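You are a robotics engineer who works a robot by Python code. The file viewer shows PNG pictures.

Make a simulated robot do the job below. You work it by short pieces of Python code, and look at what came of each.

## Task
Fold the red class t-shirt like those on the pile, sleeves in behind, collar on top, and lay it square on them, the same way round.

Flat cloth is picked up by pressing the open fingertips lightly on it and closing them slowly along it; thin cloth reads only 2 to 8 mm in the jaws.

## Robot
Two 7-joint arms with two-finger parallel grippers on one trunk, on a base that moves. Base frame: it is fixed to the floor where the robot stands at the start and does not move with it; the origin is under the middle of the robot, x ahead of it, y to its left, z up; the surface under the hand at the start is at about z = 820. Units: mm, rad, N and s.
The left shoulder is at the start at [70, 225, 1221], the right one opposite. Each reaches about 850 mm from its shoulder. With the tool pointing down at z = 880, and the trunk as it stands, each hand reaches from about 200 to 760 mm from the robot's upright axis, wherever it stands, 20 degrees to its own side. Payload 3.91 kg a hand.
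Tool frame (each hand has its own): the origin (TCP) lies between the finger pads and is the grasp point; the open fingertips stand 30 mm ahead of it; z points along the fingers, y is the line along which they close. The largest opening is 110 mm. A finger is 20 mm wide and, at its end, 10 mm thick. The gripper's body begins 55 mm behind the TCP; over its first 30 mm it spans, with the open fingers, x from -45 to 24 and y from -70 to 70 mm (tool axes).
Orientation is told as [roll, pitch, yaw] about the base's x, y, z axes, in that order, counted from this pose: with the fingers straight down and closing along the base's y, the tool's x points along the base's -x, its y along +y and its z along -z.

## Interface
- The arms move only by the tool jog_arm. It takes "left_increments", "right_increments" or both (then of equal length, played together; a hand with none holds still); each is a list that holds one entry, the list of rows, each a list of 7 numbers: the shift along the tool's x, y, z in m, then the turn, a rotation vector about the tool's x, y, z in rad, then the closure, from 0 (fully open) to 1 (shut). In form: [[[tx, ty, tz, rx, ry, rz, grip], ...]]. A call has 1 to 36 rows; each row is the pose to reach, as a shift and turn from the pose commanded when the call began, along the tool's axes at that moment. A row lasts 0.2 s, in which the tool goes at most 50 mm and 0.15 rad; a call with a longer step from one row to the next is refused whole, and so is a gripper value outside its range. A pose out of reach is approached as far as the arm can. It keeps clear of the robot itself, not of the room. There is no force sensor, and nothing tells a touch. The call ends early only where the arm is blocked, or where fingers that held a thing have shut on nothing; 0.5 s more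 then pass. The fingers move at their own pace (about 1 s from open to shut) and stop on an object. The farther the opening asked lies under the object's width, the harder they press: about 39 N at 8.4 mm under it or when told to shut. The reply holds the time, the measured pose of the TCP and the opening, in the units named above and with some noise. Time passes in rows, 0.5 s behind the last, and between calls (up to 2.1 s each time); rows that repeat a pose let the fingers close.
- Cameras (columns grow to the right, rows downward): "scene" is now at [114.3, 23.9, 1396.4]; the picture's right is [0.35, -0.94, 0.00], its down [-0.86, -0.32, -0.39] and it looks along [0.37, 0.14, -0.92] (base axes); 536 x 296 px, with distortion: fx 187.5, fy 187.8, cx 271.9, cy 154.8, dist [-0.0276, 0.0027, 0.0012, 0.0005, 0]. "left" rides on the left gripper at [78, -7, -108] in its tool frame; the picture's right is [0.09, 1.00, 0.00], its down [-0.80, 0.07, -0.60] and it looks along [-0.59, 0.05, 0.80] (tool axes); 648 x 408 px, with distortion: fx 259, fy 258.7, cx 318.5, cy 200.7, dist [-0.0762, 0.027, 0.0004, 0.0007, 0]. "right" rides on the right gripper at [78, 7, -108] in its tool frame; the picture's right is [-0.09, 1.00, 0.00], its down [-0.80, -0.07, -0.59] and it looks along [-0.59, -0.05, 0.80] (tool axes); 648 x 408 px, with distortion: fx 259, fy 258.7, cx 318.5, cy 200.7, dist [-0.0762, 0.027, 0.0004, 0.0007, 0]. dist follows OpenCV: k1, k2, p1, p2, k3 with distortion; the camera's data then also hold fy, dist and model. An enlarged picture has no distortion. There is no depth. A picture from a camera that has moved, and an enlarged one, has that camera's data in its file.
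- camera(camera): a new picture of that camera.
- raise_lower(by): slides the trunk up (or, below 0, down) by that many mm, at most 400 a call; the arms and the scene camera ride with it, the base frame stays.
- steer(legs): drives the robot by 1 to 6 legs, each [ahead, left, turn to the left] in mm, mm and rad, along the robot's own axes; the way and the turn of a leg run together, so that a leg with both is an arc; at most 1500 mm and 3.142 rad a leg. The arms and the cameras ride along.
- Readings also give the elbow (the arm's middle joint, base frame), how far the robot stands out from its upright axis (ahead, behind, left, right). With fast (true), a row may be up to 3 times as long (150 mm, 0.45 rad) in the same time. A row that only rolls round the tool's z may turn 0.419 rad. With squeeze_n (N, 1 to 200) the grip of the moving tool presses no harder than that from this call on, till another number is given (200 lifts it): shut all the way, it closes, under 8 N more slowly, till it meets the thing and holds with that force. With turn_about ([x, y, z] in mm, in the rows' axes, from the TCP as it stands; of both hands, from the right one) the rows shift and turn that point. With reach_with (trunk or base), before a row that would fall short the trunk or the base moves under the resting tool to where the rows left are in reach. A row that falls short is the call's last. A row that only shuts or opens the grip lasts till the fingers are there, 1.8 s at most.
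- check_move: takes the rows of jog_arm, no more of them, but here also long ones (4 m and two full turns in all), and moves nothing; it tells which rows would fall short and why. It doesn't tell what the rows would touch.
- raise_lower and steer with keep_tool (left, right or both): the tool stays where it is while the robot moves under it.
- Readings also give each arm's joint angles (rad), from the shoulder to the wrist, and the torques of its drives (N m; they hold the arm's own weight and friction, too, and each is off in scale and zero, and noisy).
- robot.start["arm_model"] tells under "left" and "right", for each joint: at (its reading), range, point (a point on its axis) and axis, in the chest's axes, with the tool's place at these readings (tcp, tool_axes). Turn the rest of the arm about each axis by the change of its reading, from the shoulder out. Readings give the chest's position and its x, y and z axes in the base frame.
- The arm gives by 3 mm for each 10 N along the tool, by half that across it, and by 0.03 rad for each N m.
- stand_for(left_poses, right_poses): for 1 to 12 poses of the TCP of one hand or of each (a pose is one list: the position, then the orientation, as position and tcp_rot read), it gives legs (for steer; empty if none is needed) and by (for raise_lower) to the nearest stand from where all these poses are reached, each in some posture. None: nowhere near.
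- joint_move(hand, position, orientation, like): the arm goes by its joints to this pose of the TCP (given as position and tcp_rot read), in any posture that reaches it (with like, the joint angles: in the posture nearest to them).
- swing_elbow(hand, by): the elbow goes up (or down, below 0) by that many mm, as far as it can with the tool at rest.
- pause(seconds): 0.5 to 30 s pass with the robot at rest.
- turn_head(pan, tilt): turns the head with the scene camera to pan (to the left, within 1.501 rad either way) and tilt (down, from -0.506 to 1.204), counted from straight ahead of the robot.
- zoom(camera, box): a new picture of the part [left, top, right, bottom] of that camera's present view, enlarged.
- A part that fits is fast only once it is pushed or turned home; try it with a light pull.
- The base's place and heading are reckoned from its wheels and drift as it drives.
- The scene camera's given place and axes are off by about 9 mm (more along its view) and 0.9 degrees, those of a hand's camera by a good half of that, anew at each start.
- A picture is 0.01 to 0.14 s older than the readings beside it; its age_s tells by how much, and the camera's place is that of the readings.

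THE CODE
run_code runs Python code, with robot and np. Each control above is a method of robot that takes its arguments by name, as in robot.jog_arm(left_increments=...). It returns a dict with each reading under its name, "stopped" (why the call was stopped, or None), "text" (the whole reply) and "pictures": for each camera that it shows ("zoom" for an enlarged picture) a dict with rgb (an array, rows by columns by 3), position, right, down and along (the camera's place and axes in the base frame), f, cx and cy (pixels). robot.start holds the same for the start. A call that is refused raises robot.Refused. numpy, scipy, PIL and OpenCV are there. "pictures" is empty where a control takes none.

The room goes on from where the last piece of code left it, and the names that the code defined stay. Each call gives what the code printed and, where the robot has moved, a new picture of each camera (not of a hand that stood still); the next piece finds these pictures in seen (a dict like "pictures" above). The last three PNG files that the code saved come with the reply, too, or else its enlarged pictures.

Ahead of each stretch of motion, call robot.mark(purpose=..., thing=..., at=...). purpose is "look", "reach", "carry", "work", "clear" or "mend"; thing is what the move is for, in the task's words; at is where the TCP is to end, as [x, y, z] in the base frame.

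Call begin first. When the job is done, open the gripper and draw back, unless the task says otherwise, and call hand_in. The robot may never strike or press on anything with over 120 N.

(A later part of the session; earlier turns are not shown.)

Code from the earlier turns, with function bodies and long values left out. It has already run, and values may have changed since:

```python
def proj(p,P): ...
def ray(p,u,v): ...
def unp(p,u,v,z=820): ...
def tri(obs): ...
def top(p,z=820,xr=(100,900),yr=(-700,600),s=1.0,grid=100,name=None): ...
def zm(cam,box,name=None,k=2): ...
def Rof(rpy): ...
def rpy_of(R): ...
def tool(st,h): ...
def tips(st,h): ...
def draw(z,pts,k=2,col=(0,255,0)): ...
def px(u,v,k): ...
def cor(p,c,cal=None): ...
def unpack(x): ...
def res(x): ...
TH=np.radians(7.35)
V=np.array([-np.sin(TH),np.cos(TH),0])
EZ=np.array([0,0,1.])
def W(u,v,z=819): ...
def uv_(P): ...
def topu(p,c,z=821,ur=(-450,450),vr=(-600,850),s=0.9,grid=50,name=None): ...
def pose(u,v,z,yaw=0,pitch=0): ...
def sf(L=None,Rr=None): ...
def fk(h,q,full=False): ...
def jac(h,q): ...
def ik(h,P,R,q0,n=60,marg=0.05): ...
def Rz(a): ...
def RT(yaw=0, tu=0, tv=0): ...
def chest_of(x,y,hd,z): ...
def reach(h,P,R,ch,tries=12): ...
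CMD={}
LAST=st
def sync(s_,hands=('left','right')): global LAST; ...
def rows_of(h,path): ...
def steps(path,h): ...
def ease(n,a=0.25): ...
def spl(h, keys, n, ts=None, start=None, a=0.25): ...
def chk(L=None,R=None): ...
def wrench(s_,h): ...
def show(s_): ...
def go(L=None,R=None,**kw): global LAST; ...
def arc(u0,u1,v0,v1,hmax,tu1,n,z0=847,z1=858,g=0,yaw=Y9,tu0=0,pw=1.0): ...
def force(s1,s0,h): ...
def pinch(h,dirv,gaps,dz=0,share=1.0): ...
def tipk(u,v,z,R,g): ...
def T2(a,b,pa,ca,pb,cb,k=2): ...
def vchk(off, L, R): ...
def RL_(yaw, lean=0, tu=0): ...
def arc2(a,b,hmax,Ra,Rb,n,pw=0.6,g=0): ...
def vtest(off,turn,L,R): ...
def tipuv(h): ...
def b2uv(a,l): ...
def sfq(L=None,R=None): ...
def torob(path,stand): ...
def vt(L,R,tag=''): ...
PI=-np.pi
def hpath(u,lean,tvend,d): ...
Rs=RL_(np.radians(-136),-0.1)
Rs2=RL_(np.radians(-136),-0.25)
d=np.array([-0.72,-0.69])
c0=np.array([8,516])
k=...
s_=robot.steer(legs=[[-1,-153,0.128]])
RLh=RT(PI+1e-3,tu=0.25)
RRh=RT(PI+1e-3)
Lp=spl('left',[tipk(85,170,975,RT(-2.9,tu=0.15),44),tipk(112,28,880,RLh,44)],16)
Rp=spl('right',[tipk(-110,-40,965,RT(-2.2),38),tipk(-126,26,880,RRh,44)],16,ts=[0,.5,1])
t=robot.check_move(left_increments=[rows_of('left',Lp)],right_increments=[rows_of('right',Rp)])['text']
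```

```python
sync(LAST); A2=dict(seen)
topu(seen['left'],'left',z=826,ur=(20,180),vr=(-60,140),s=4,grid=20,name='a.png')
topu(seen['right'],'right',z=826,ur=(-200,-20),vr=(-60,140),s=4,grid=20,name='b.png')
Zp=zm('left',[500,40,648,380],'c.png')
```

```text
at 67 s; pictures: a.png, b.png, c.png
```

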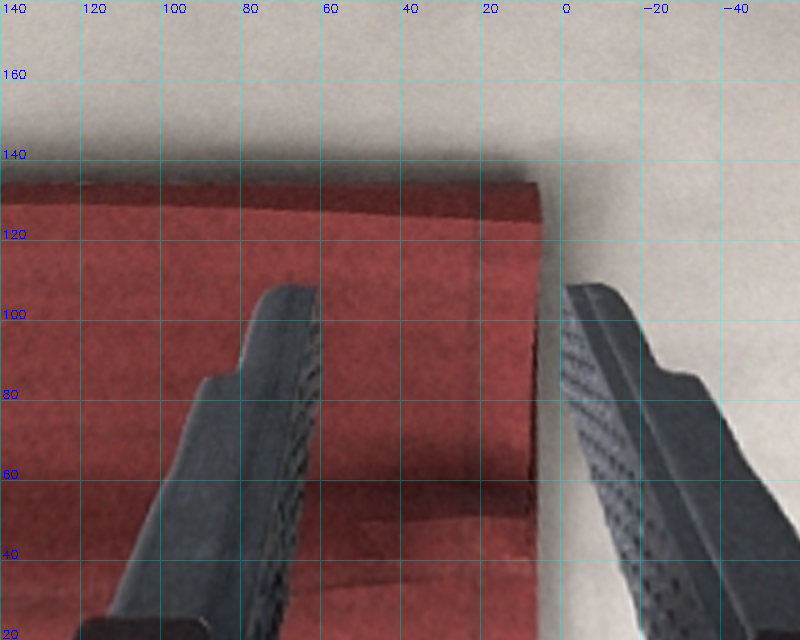

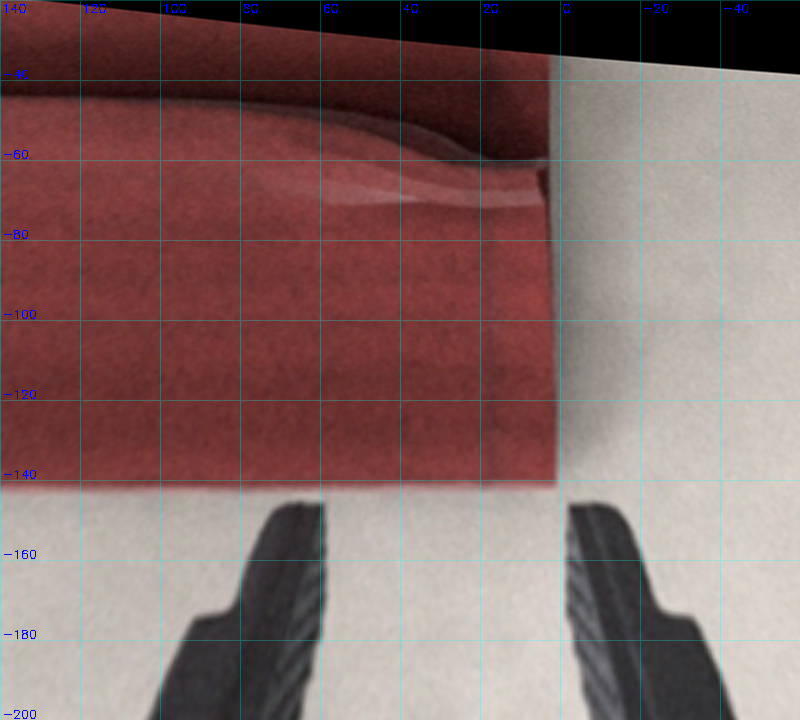

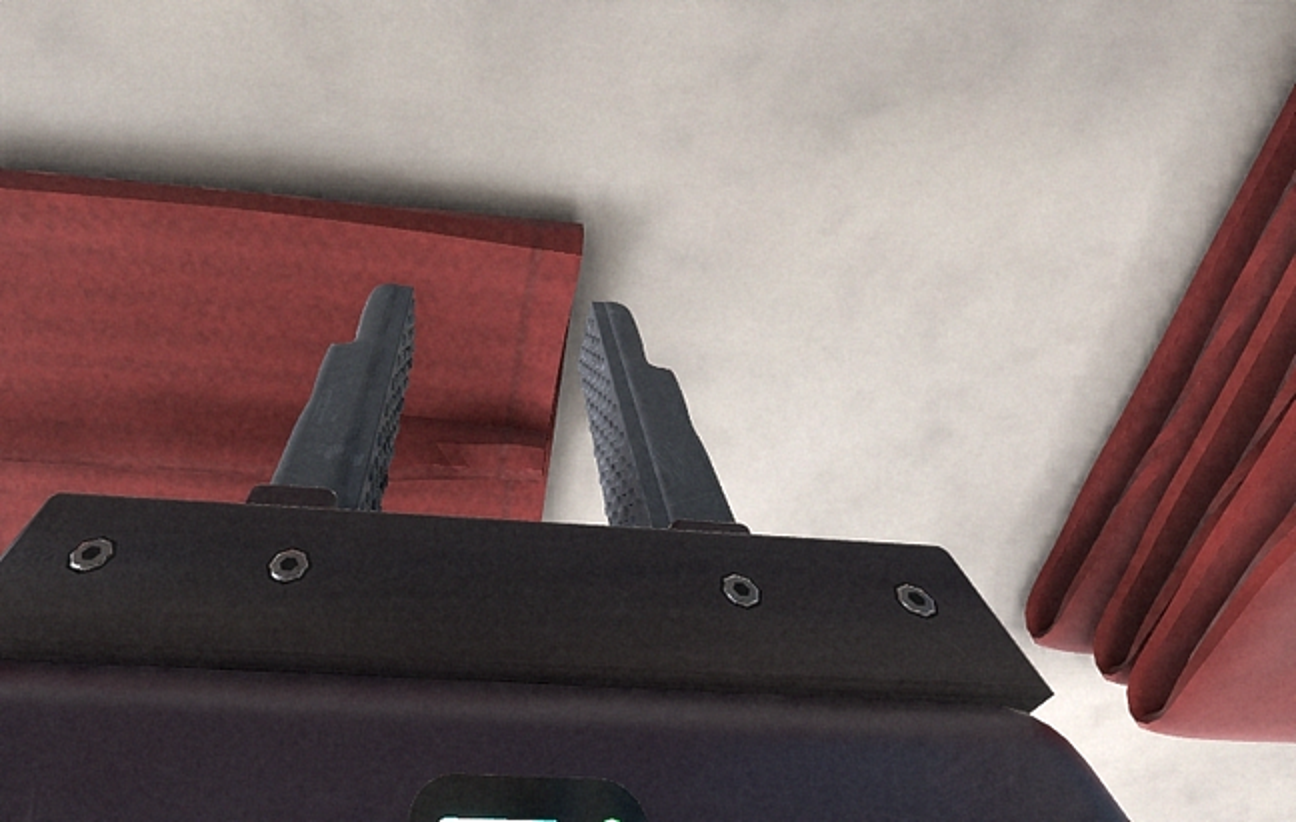

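```python
Lp=spl('left',[tipk(117,35,823.8,RLh,44)],6,a=0.45); Rp=spl('right',[tipk(-121,31,821.6,RRh,44)],6,a=0.45)
t=robot.check_move(left_increments=[rows_of('left',Lp)],right_increments=[rows_of('right',Rp)])['text']; print(t,steps(Lp,'left'),steps(Rp,'right'))
robot.mark(purpose='reach',thing='hem corners of the red t-shirt',at=list(map(float,Lp[-1][0].round())))
if 'every row' in t: go(Lp,Rp)
```

```text
every row is in reach (np.float64(14.2), 0.001) (np.float64(14.7), 0.001)
t 68.5 stopped None chest [161.6, -130.9, 1318.4] base [158.7, -126.7, 0.13]
left uvz [108.6  34.3 855.8] err [-0.9 -0.7  2.9] roterr [-0.006 -0.008 -0.003] gap 43.3 
   q [1.381, -0.161, -2.086, 1.051, -0.974, -0.18, -0.302] tau [12.93, -0.96, 3.53, 0.45, -0.32, -0.17, 0.07] elb [491.0, 74.0, 1254.0]
right uvz [-121.9   30.9  854.8] err [-0.9 -0.1  3.2] roterr [-0.002 -0.     0.   ] gap 42.2 
   q [1.36, 0.408, -2.119, 2.005, -1.061, -0.435, -0.03] tau [9.74, -0.9, 5.46, 2.24, 0.65, 0.11, -0.03] elb [542.0, -411.0, 1249.0]
at 68 s; pictures: scene, right, left
```

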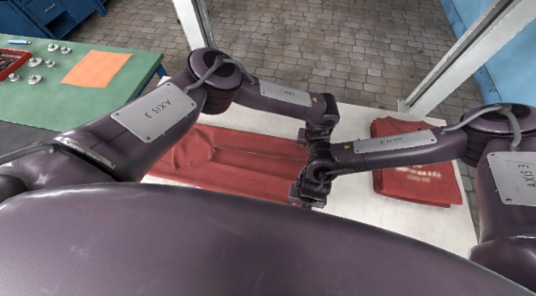

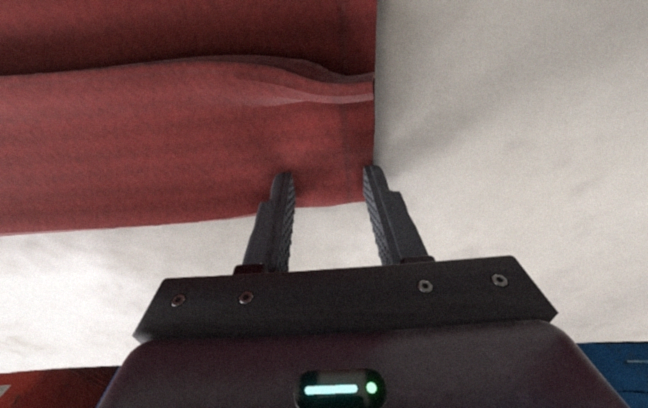

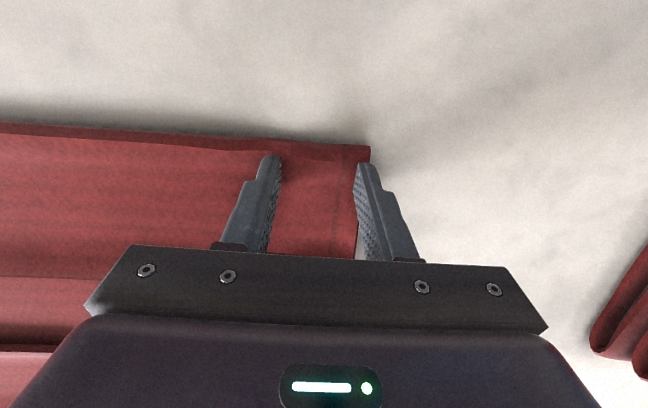

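```python
robot.mark(purpose='reach',thing='hem corners of the red t-shirt',at=list(map(float,(CMD['left'][0]+16*V).round())))
s_=go(pinch('left',V,[39,34,29,24,19,14,0,0,0],dz=-0.3,share=0.85),pinch('right',V,[39,34,29,24,19,14,0,0,0],dz=-0.3,share=0.85))
zm('left',[230,110,410,260],'a.png');zm('right',[230,90,430,260],'b.png');
```

```text
t 70.3 stopped None chest [162.2, -131.2, 1317.8] base [158.7, -126.7, 0.128]
left uvz [109.6  50.1 855.5] err [-0.  -1.9  2.9] roterr [-0.006 -0.004 -0.001] gap 6.1 
   q [1.393, -0.108, -2.086, 1.108, -0.967, -0.19, -0.304] tau [13.54, -0.18, 3.8, 0.7, -0.42, -0.29, 0.16] elb [492.0, 90.0, 1256.0]
right uvz [-121.1   47.   854.4] err [-0.1 -1.   3.1] roterr [-0.005 -0.001  0.005] gap 3.8 
   q [1.349, 0.351, -2.098, 1.974, -1.087, -0.424, 0.002] tau [9.87, -1.24, 5.84, 1.78, 0.86, -0.11, -0.04] elb [544.0, -394.0, 1245.0]
at 70 s; pictures: scene, right, left, a.png, b.png
```

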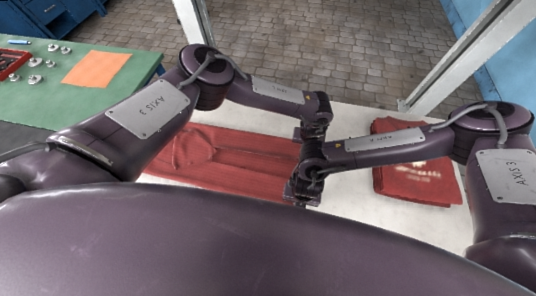

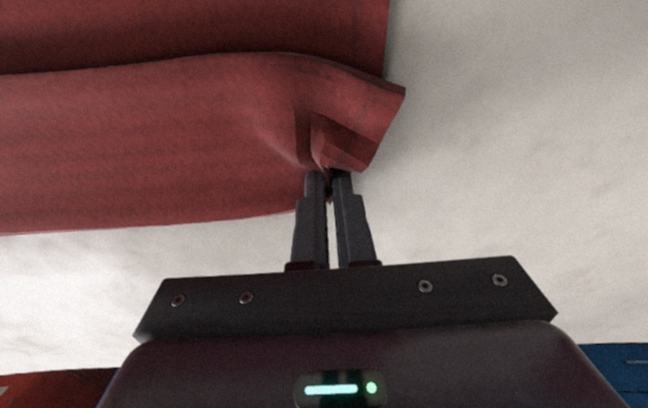

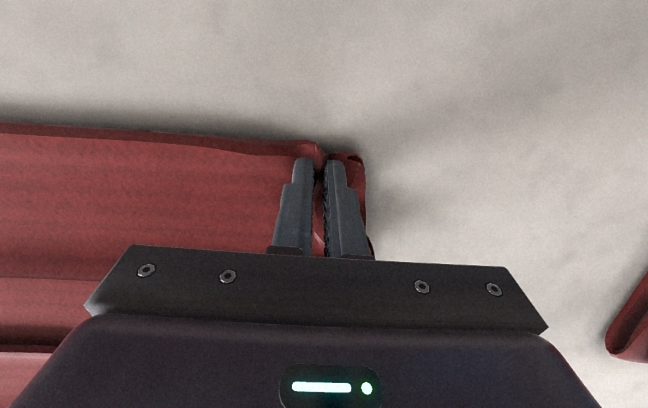

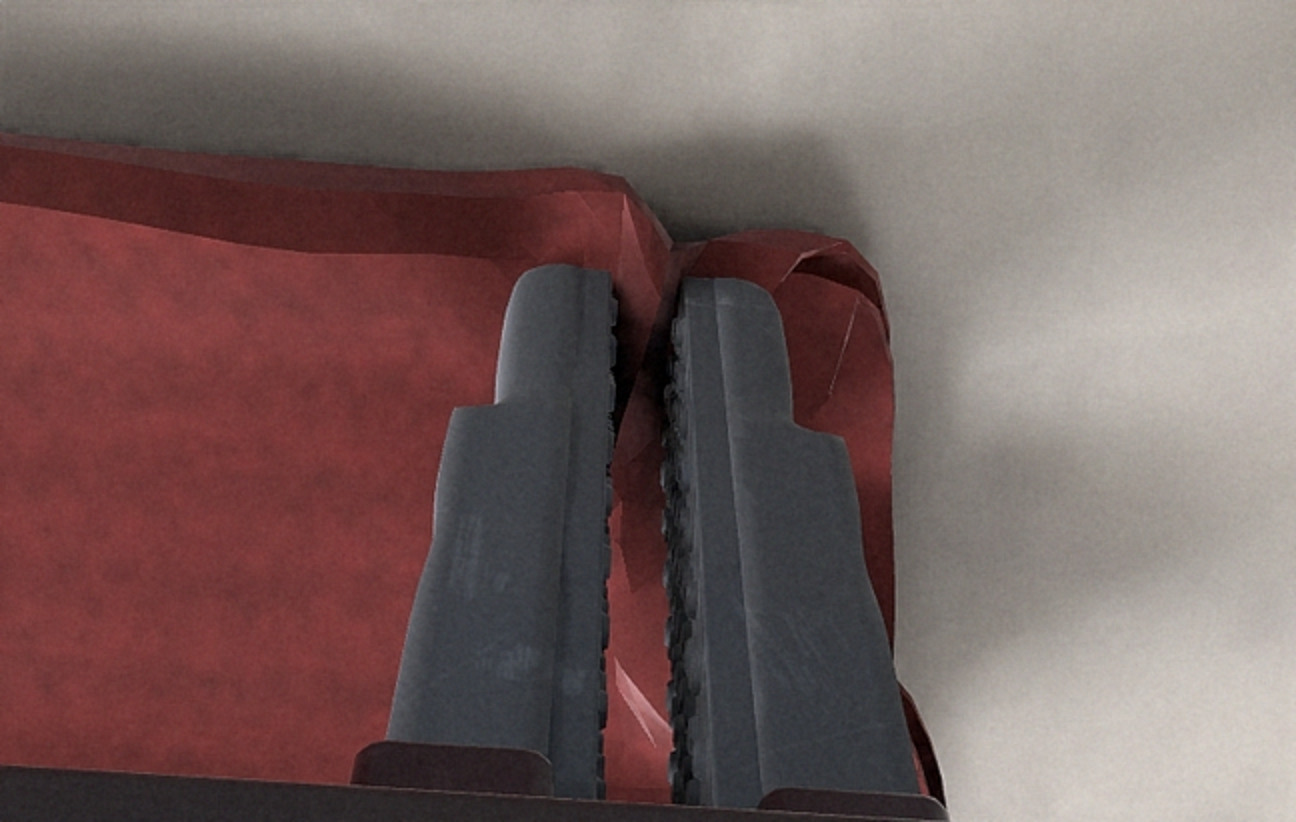

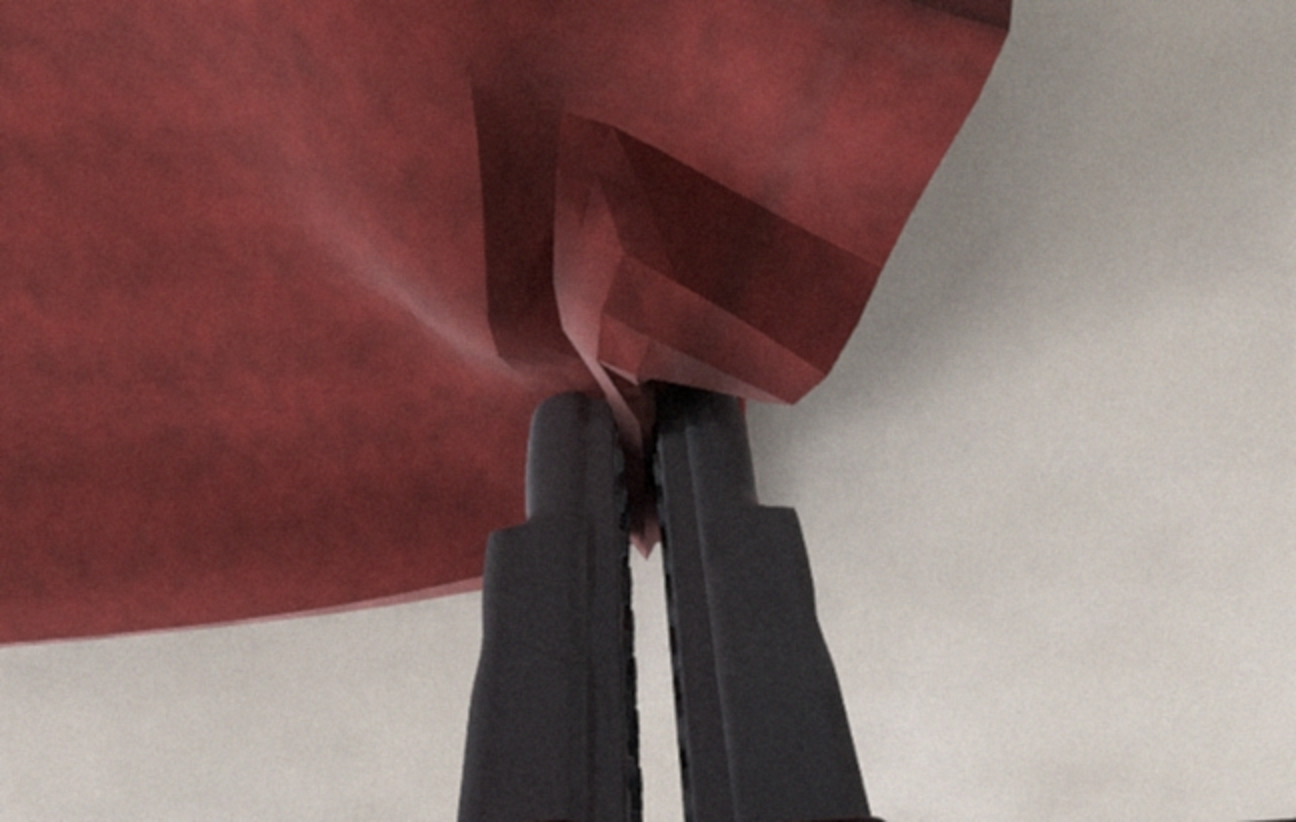

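```python
a=tipuv('left'); b=tipuv('right'); print(a,b)
def hk(u,R,dv): return [tipk(u,72+dv,880,R,0),tipk(u,120+dv,965,R,0),tipk(u,182+dv,1028,R,0)]
Lp=spl('left',hk(117,RLh,2),12); Rp=spl('right',hk(-121,RRh,-2),12)
t=robot.check_move(left_increments=[rows_of('left',Lp)],right_increments=[rows_of('right',Rp)])['text']; print(t,steps(Lp,'left'),steps(Rp,'right'))
robot.mark(purpose='work',thing='fold the red t-shirt in half, hem to collar',at=list(map(float,Lp[-1][0].round())))
if 'every row' in t:
    go(Lp,Rp)
    Z=zm('scene',[130,70,380,215],'a.png',k=3)
```

```text
[117.   52.  823.5] [-121.    48.   821.3]
every row is in reach (np.float64(26.4), 0.0) (np.float64(26.6), 0.0)
t 73.9 stopped None chest [163.5, -128.6, 1316.3] base [158.7, -126.7, 0.13]
left uvz [ 109.3  183.9 1055.8] err [-0.3 -0.1 -1.3] roterr [-0.004 -0.002 -0.003] gap 3.0 
   q [1.82, 0.431, -1.885, 1.749, -1.255, -0.059, -0.265] tau [15.69, -0.03, 7.6, -0.58, 0.14, -0.45, 0.16] elb [455.0, 245.0, 1380.0]
right uvz [-122.5  180.3 1057.1] err [-1.5  0.3 -0.9] roterr [-0.005 -0.001  0.003] gap 2.3 
   q [1.951, -0.051, -1.806, 2.021, -1.183, 0.232, 0.497] tau [11.08, 2.03, 8.77, -2.85, -0.03, -0.07, -0.08] elb [529.0, -274.0, 1423.0]
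at 74 s; pictures: scene, right, left, a.png
```

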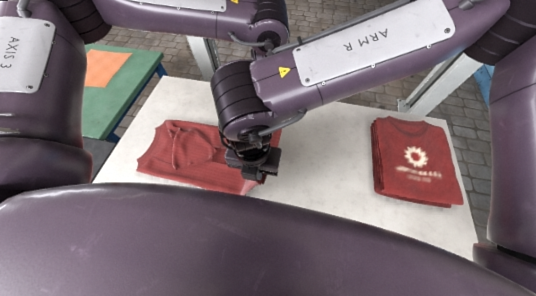

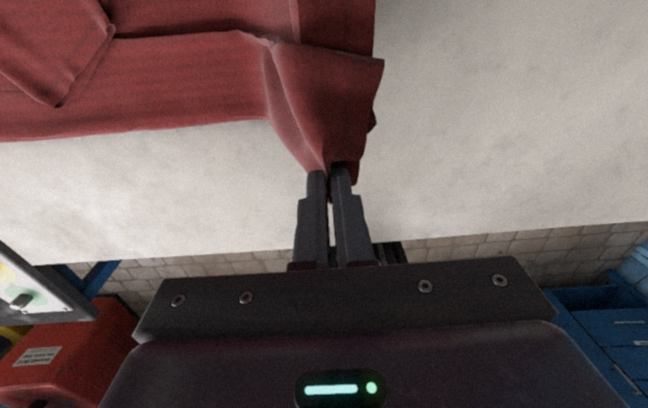

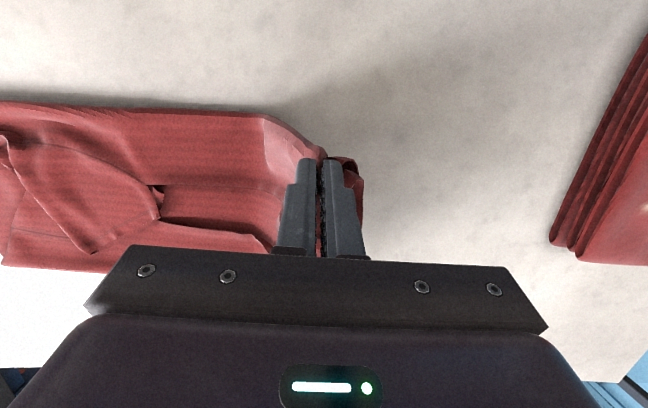

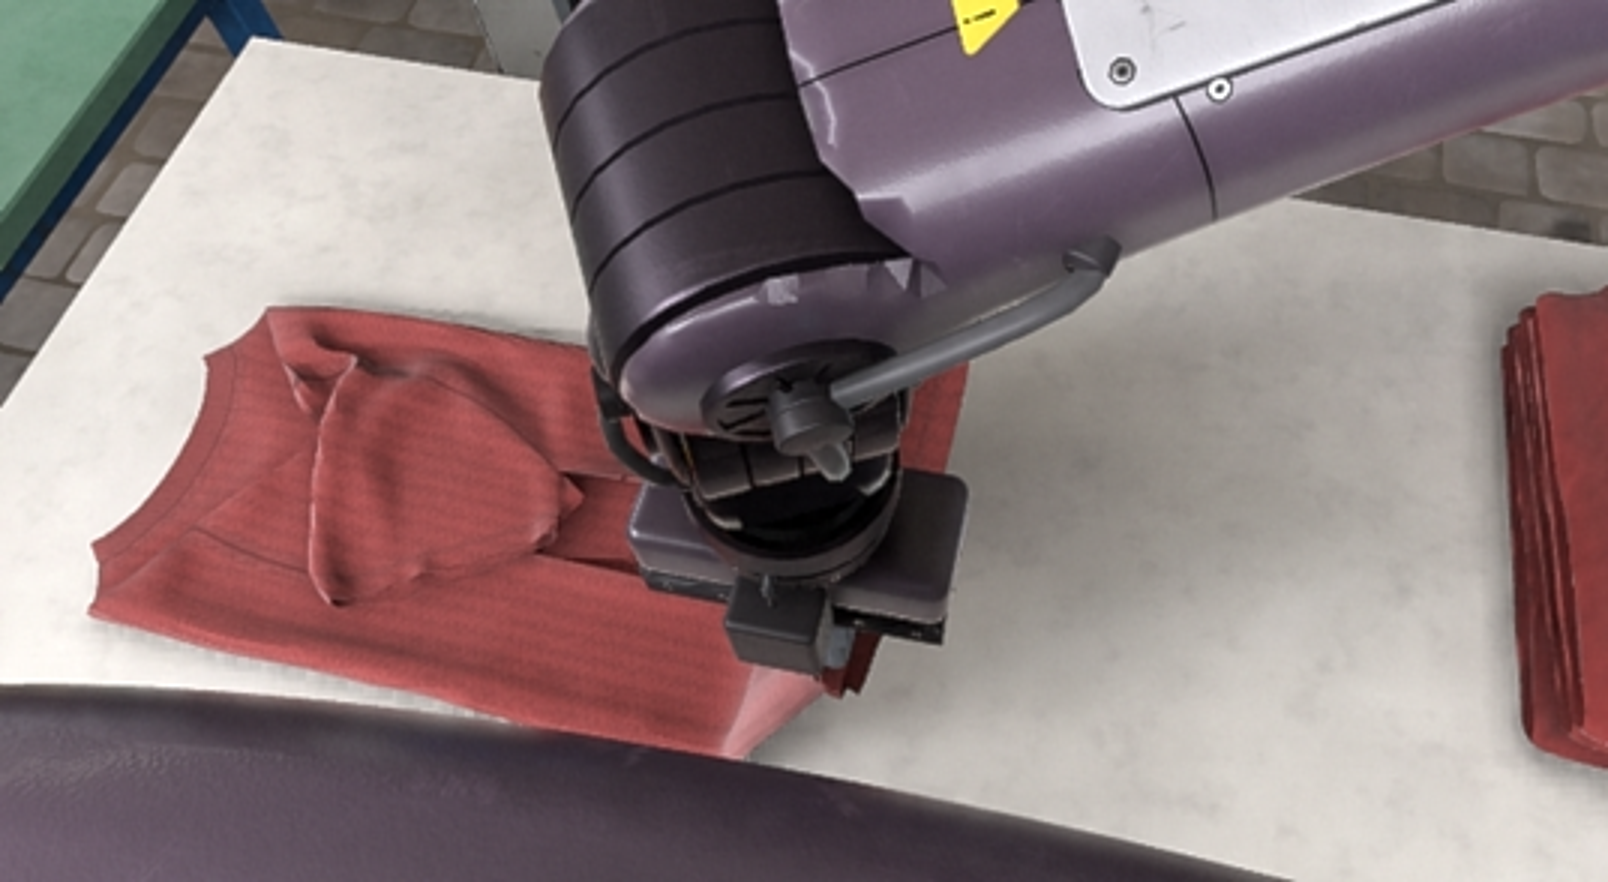

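```python
A3=dict(seen)
ZP3=zm('scene',[355,105,480,215],'a.png')
ZQ=zm('right',[0,220,200,408],'b.png')
c=cor(A3['right'],'right'); print(uv_(c['position']))
for u,v in ((95,320),(95,308),(0,245),(0,310),(100,297),(5,350)):
    d=ray(c,u,v); print((u,v),[uv_(c['position']+d*t).round() for t in (600,900,1200)])
topu(ZP3,'scene',z=864,ur=(-100,400),vr=(-600,-150),s=2,name='c.png');
```

```text
[ -37.814  178.921 1161.184]
(95, 320) [array([-412.,  592.,  939.]), array([-599.,  799.,  828.]), array([-785., 1005.,  716.])]
(95, 308) [array([-399.,  595.,  924.]), array([-580.,  803.,  805.]), array([-761., 1011.,  687.])]
(0, 245) [array([-261.,  671.,  901.]), array([-373.,  917.,  770.]), array([-485., 1163.,  640.])]
(0, 310) [array([-330.,  664.,  963.]), array([-477.,  906.,  863.]), array([-623., 1148.,  764.])]
(100, 297) [array([-391.,  592.,  908.]), array([-568.,  799.,  781.]), array([-745., 1005.,  655.])]
(5, 350) [array([-371.,  651.,  999.]), array([-537.,  887.,  918.]), array([-704., 1123.,  837.])]
at 74 s; pictures: a.png, b.png, c.png
```

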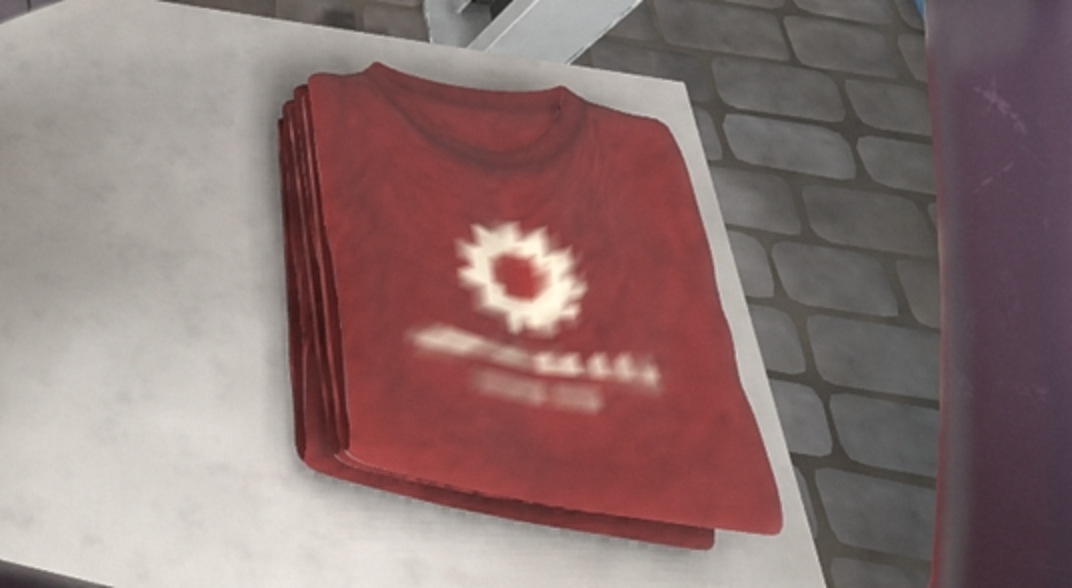

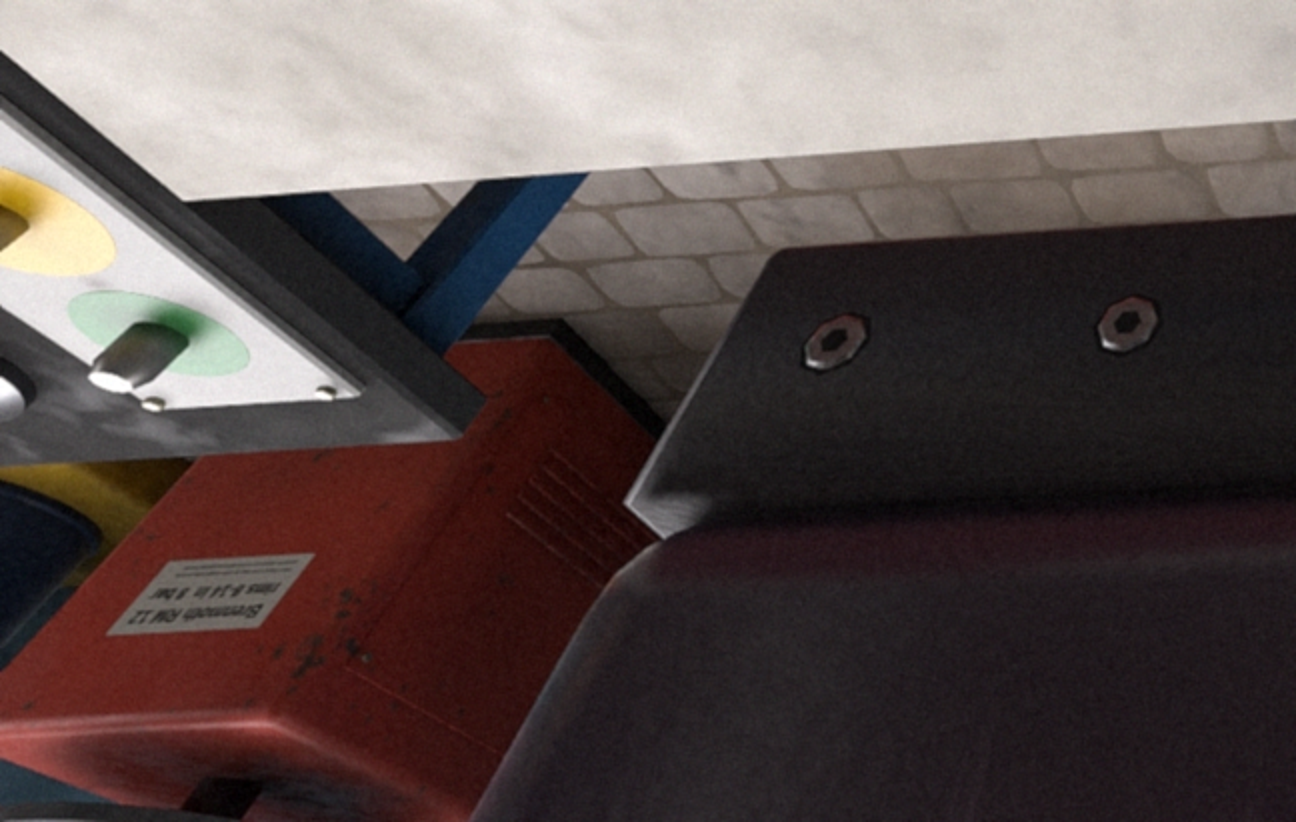

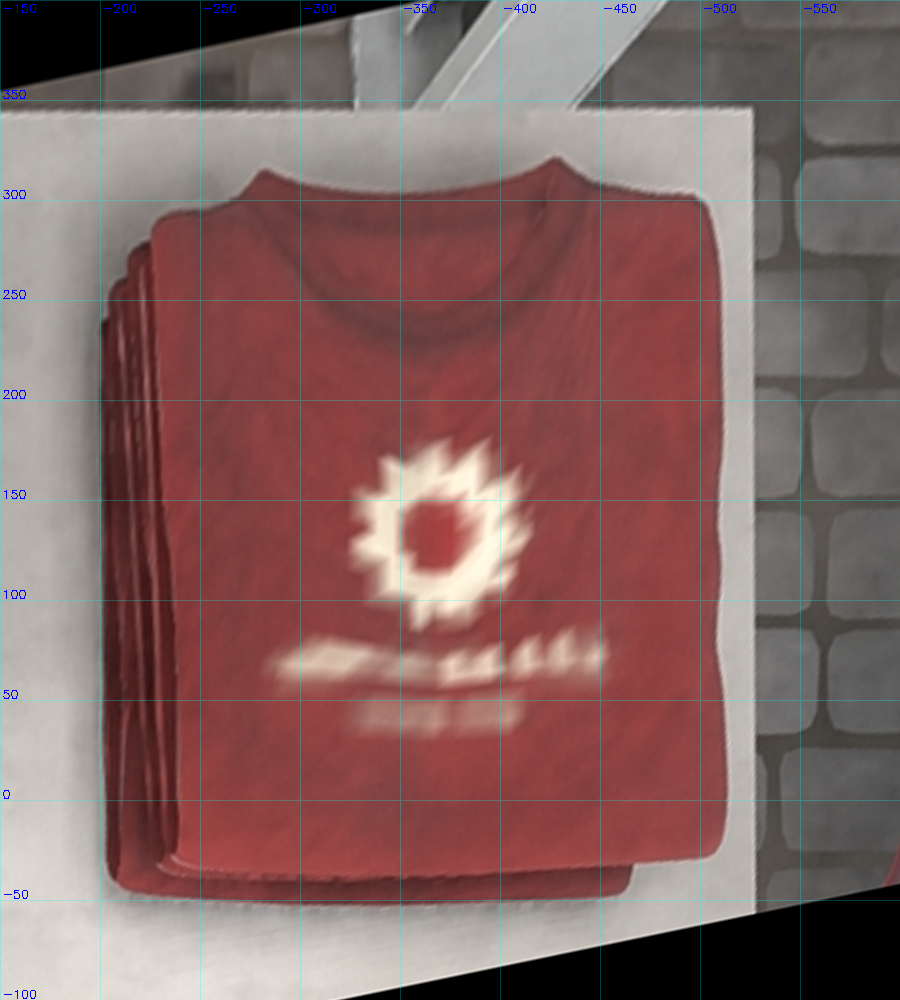

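```python
robot.mark(purpose='work',thing='fold the red t-shirt in half, hem to collar',at=list(map(float,(CMD['left'][0]+310*V).round())))
s_=robot.steer(legs=[[0,310,0]]); sync(s_); show(s_); print(b2uv(0,0))
```

```text
t 76.2 stopped None chest [121.8, 183.2, 1316.3] base [118.3, 177.0, 0.137]
left uvz [ 107.4  498.3 1055.6] err [0. 0. 0.] roterr [0. 0. 0.] gap 3.0 
   q [1.819, 0.424, -1.883, 1.745, -1.257, -0.059, -0.262] tau [15.97, -1.08, 7.79, -0.57, 0.18, -0.46, 0.19] elb [413.0, 551.0, 1380.0]
right uvz [-124.3  493.3 1056.9] err [0. 0. 0.] roterr [0. 0. 0.] gap 2.3 
   q [1.951, -0.042, -1.808, 2.028, -1.182, 0.23, 0.497] tau [11.7, 2.69, 8.55, -2.0, -0.05, -0.11, -0.06] elb [489.0, 33.0, 1423.0]
[-405.  420.]
at 77 s; pictures: scene, right, left
```

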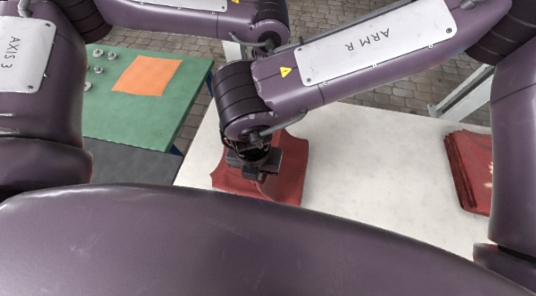

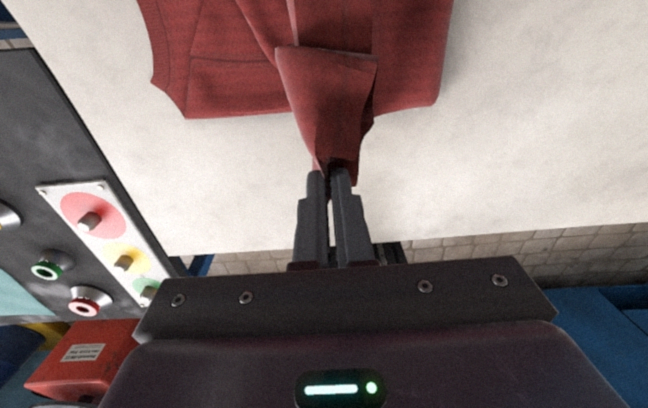

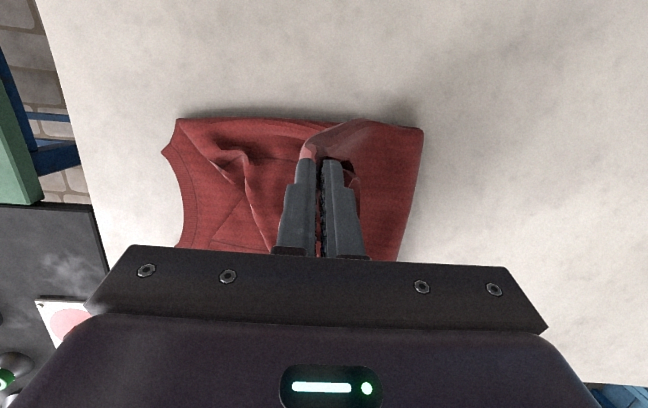

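```python
s_=robot.camera(camera='left'); print({k:s_.get(k) for k in('left_position','right_position')})
topu(seen['left'],'left',z=826,ur=(-200,200),vr=(250,850),s=2,grid=20,name='a.png')
topu(seen['right'],'right',z=826,ur=(-200,200),vr=(250,850),s=2,grid=20,name='b.png')
Z=zm('scene',[180,110,340,220],'c.png')
```

```text
{'left_position': None, 'right_position': None}
at 77 s; pictures: a.png, b.png, c.png
```

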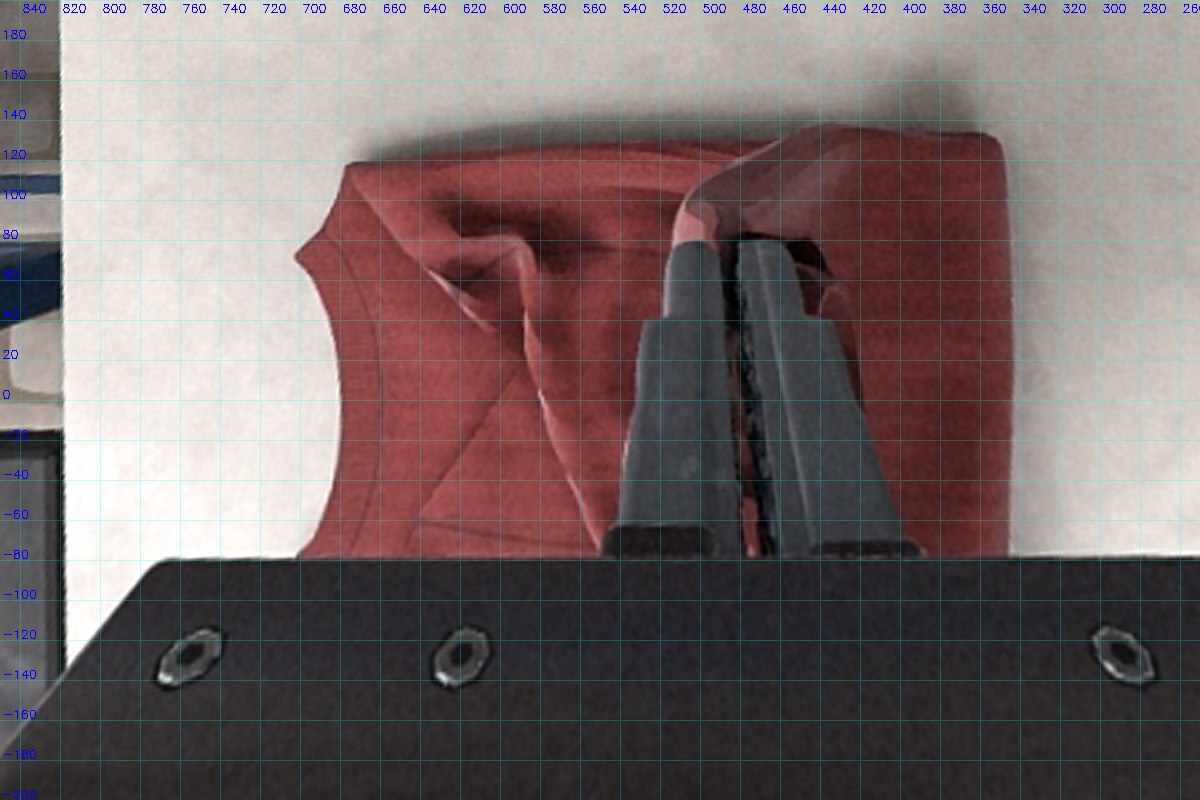

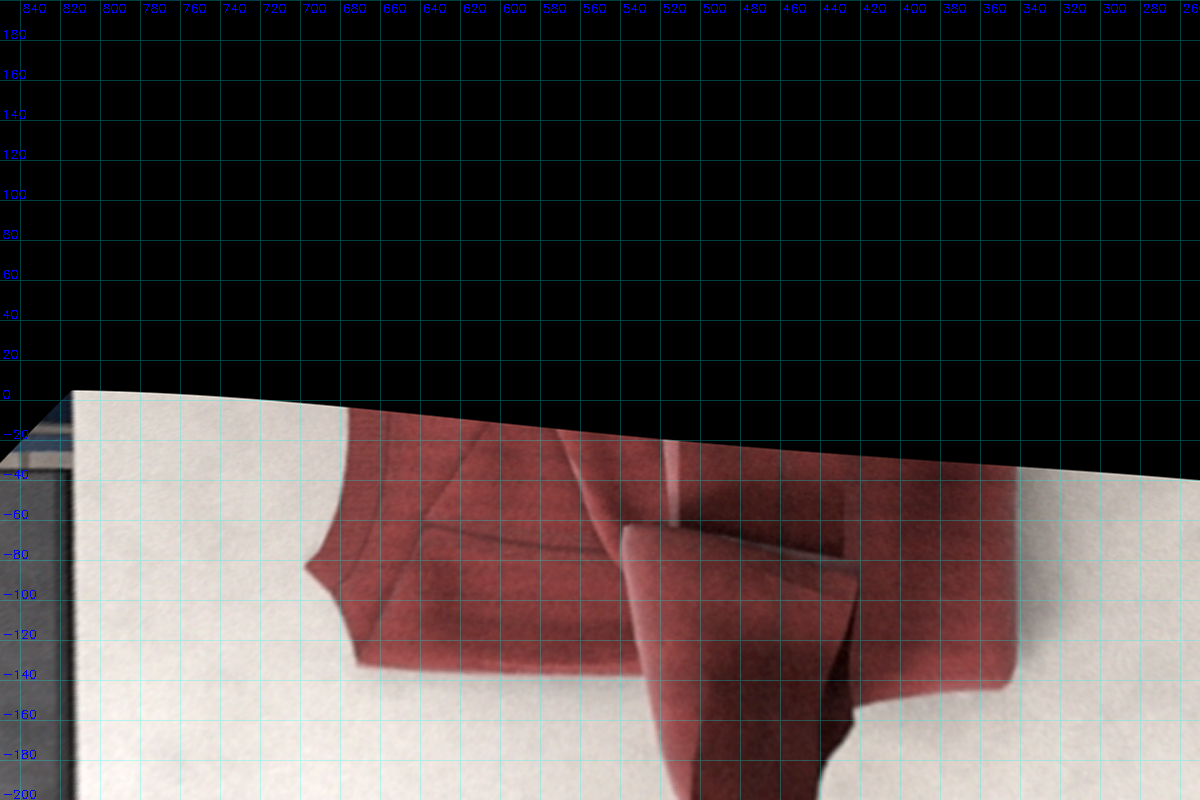

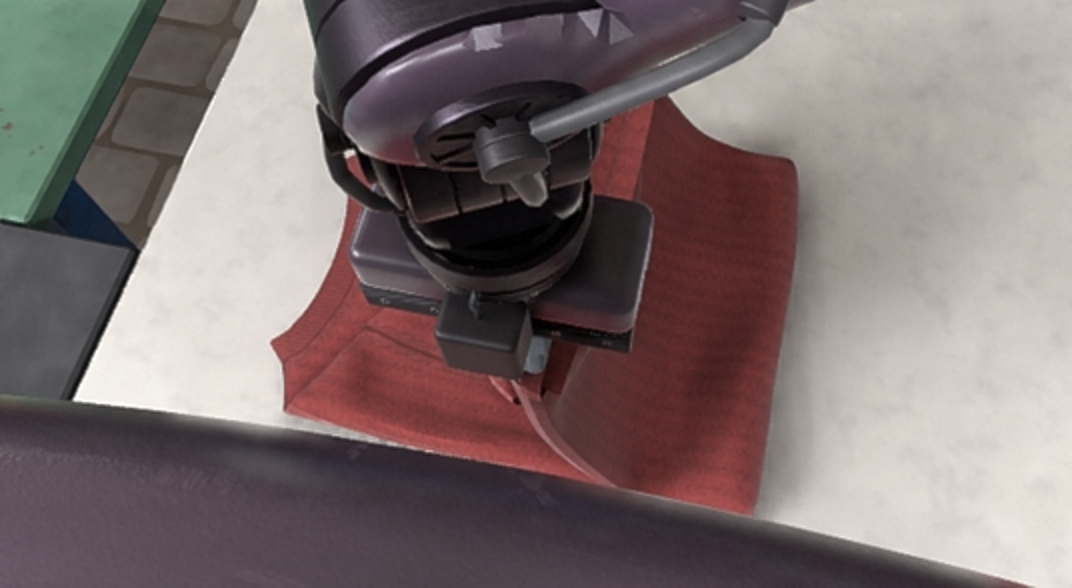

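```python
def Rh(lean,tv): return RT(PI+1e-3,tu=lean,tv=tv)
def dn(u0,u1,lean,tv,dv,ze): return [tipk(u0*.7+u1*.3,548+dv,975,Rh(lean,tv*.3),0),tipk(u0*.3+u1*.7,596+dv,915,Rh(lean,tv*.7),0),tipk(u1,622+dv,875,Rh(lean,tv*.9),0),tipk(u1,632+dv,ze,Rh(lean,tv),0)]
for tvr in (-0.15,0,0.15,0.3):
    Lp=spl('left',dn(115,111,0.2,-0.25,2,850),14); Rp=spl('right',dn(-123,-118,0,tvr,-2,847),14)
    Lx=Lp+[tipk(111,680,850,Rh(0.2,0),20),tipk(111,660,900,Rh(0.2,0),20)]; Rx=Rp+[tipk(-118,675,847,Rh(0,tvr+0.25),20),tipk(-118,640,900,Rh(0,tvr+0.25),20)]
    vt(Lx,Rx,str(tvr))
```

```text
-0.15 right hand would fall short: row 7, 8, 9, 10, 11, 12, 13, 14, 15, 16 (row 7: the arm would meet the robot's body; short by 20.0 mm and 0.017 rad; no clear posture reaches the last pose from here; it does with the base 71.0 mm ahead and 71.0 to the left; it does with the tool turned by [0.262, 0.035, 0.0] rad about the base axes)
0 right hand would fall short: row 9, 10, 11, 12, 13, 14, 15 (row 9: the arm would meet the robot's body; short by 19.0 mm and 0.0 rad; another posture of the arm reaches the last pose)
0.15 every row is in reach
0.3 every row is in reach
at 77 s; pictures: scene
```

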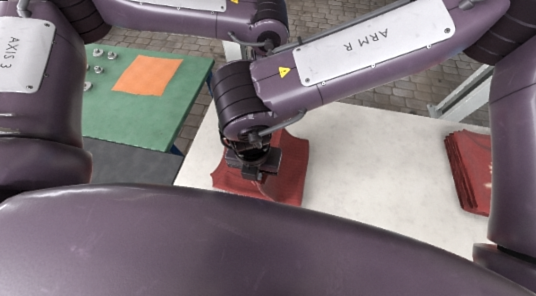

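```python
Lp=spl('left',dn(115,111,0.2,-0.25,2,852),14); Rp=spl('right',dn(-123,-118,0,0.18,-2,848),14)
robot.mark(purpose='work',thing='fold the red t-shirt in half, hem to collar',at=list(map(float,Lp[-1][0].round())))
print(steps(Lp,'left'),steps(Rp,'right'))
go(Lp,Rp)
Z=zm('scene',[180,110,340,220],'c.png')
zm('left',[150,60,500,260],'a.png');zm('right',[150,20,500,260],'b.png');
```

```text
(np.float64(20.7), 0.026) (np.float64(20.5), 0.019)
t 80.4 stopped None chest [122.1, 180.1, 1315.6] base [118.3, 177.0, 0.137]
left uvz [105.6 640.9 880.9] err [ 0.5 -0.5  0.4] roterr [ 0.004 -0.001  0.002] gap 3.0 
   q [1.491, 0.857, -2.08, 1.62, -0.686, -0.035, -0.843] tau [14.1, 0.76, 6.69, 1.96, 0.74, -0.18, 0.1] elb [333.0, 651.0, 1289.0]
right uvz [-117.9  623.4  878.2] err [ 0.1 -1.3  0.7] roterr [ 0.001 -0.002  0.   ] gap 2.3 
   q [1.333, -0.332, -1.979, 1.384, -1.023, -0.195, 0.134] tau [11.78, -2.38, 9.52, 1.22, 0.83, -0.14, -0.05] elb [467.0, 113.0, 1243.0]
at 81 s; pictures: scene, right, left, c.png, a.png, b.png
```

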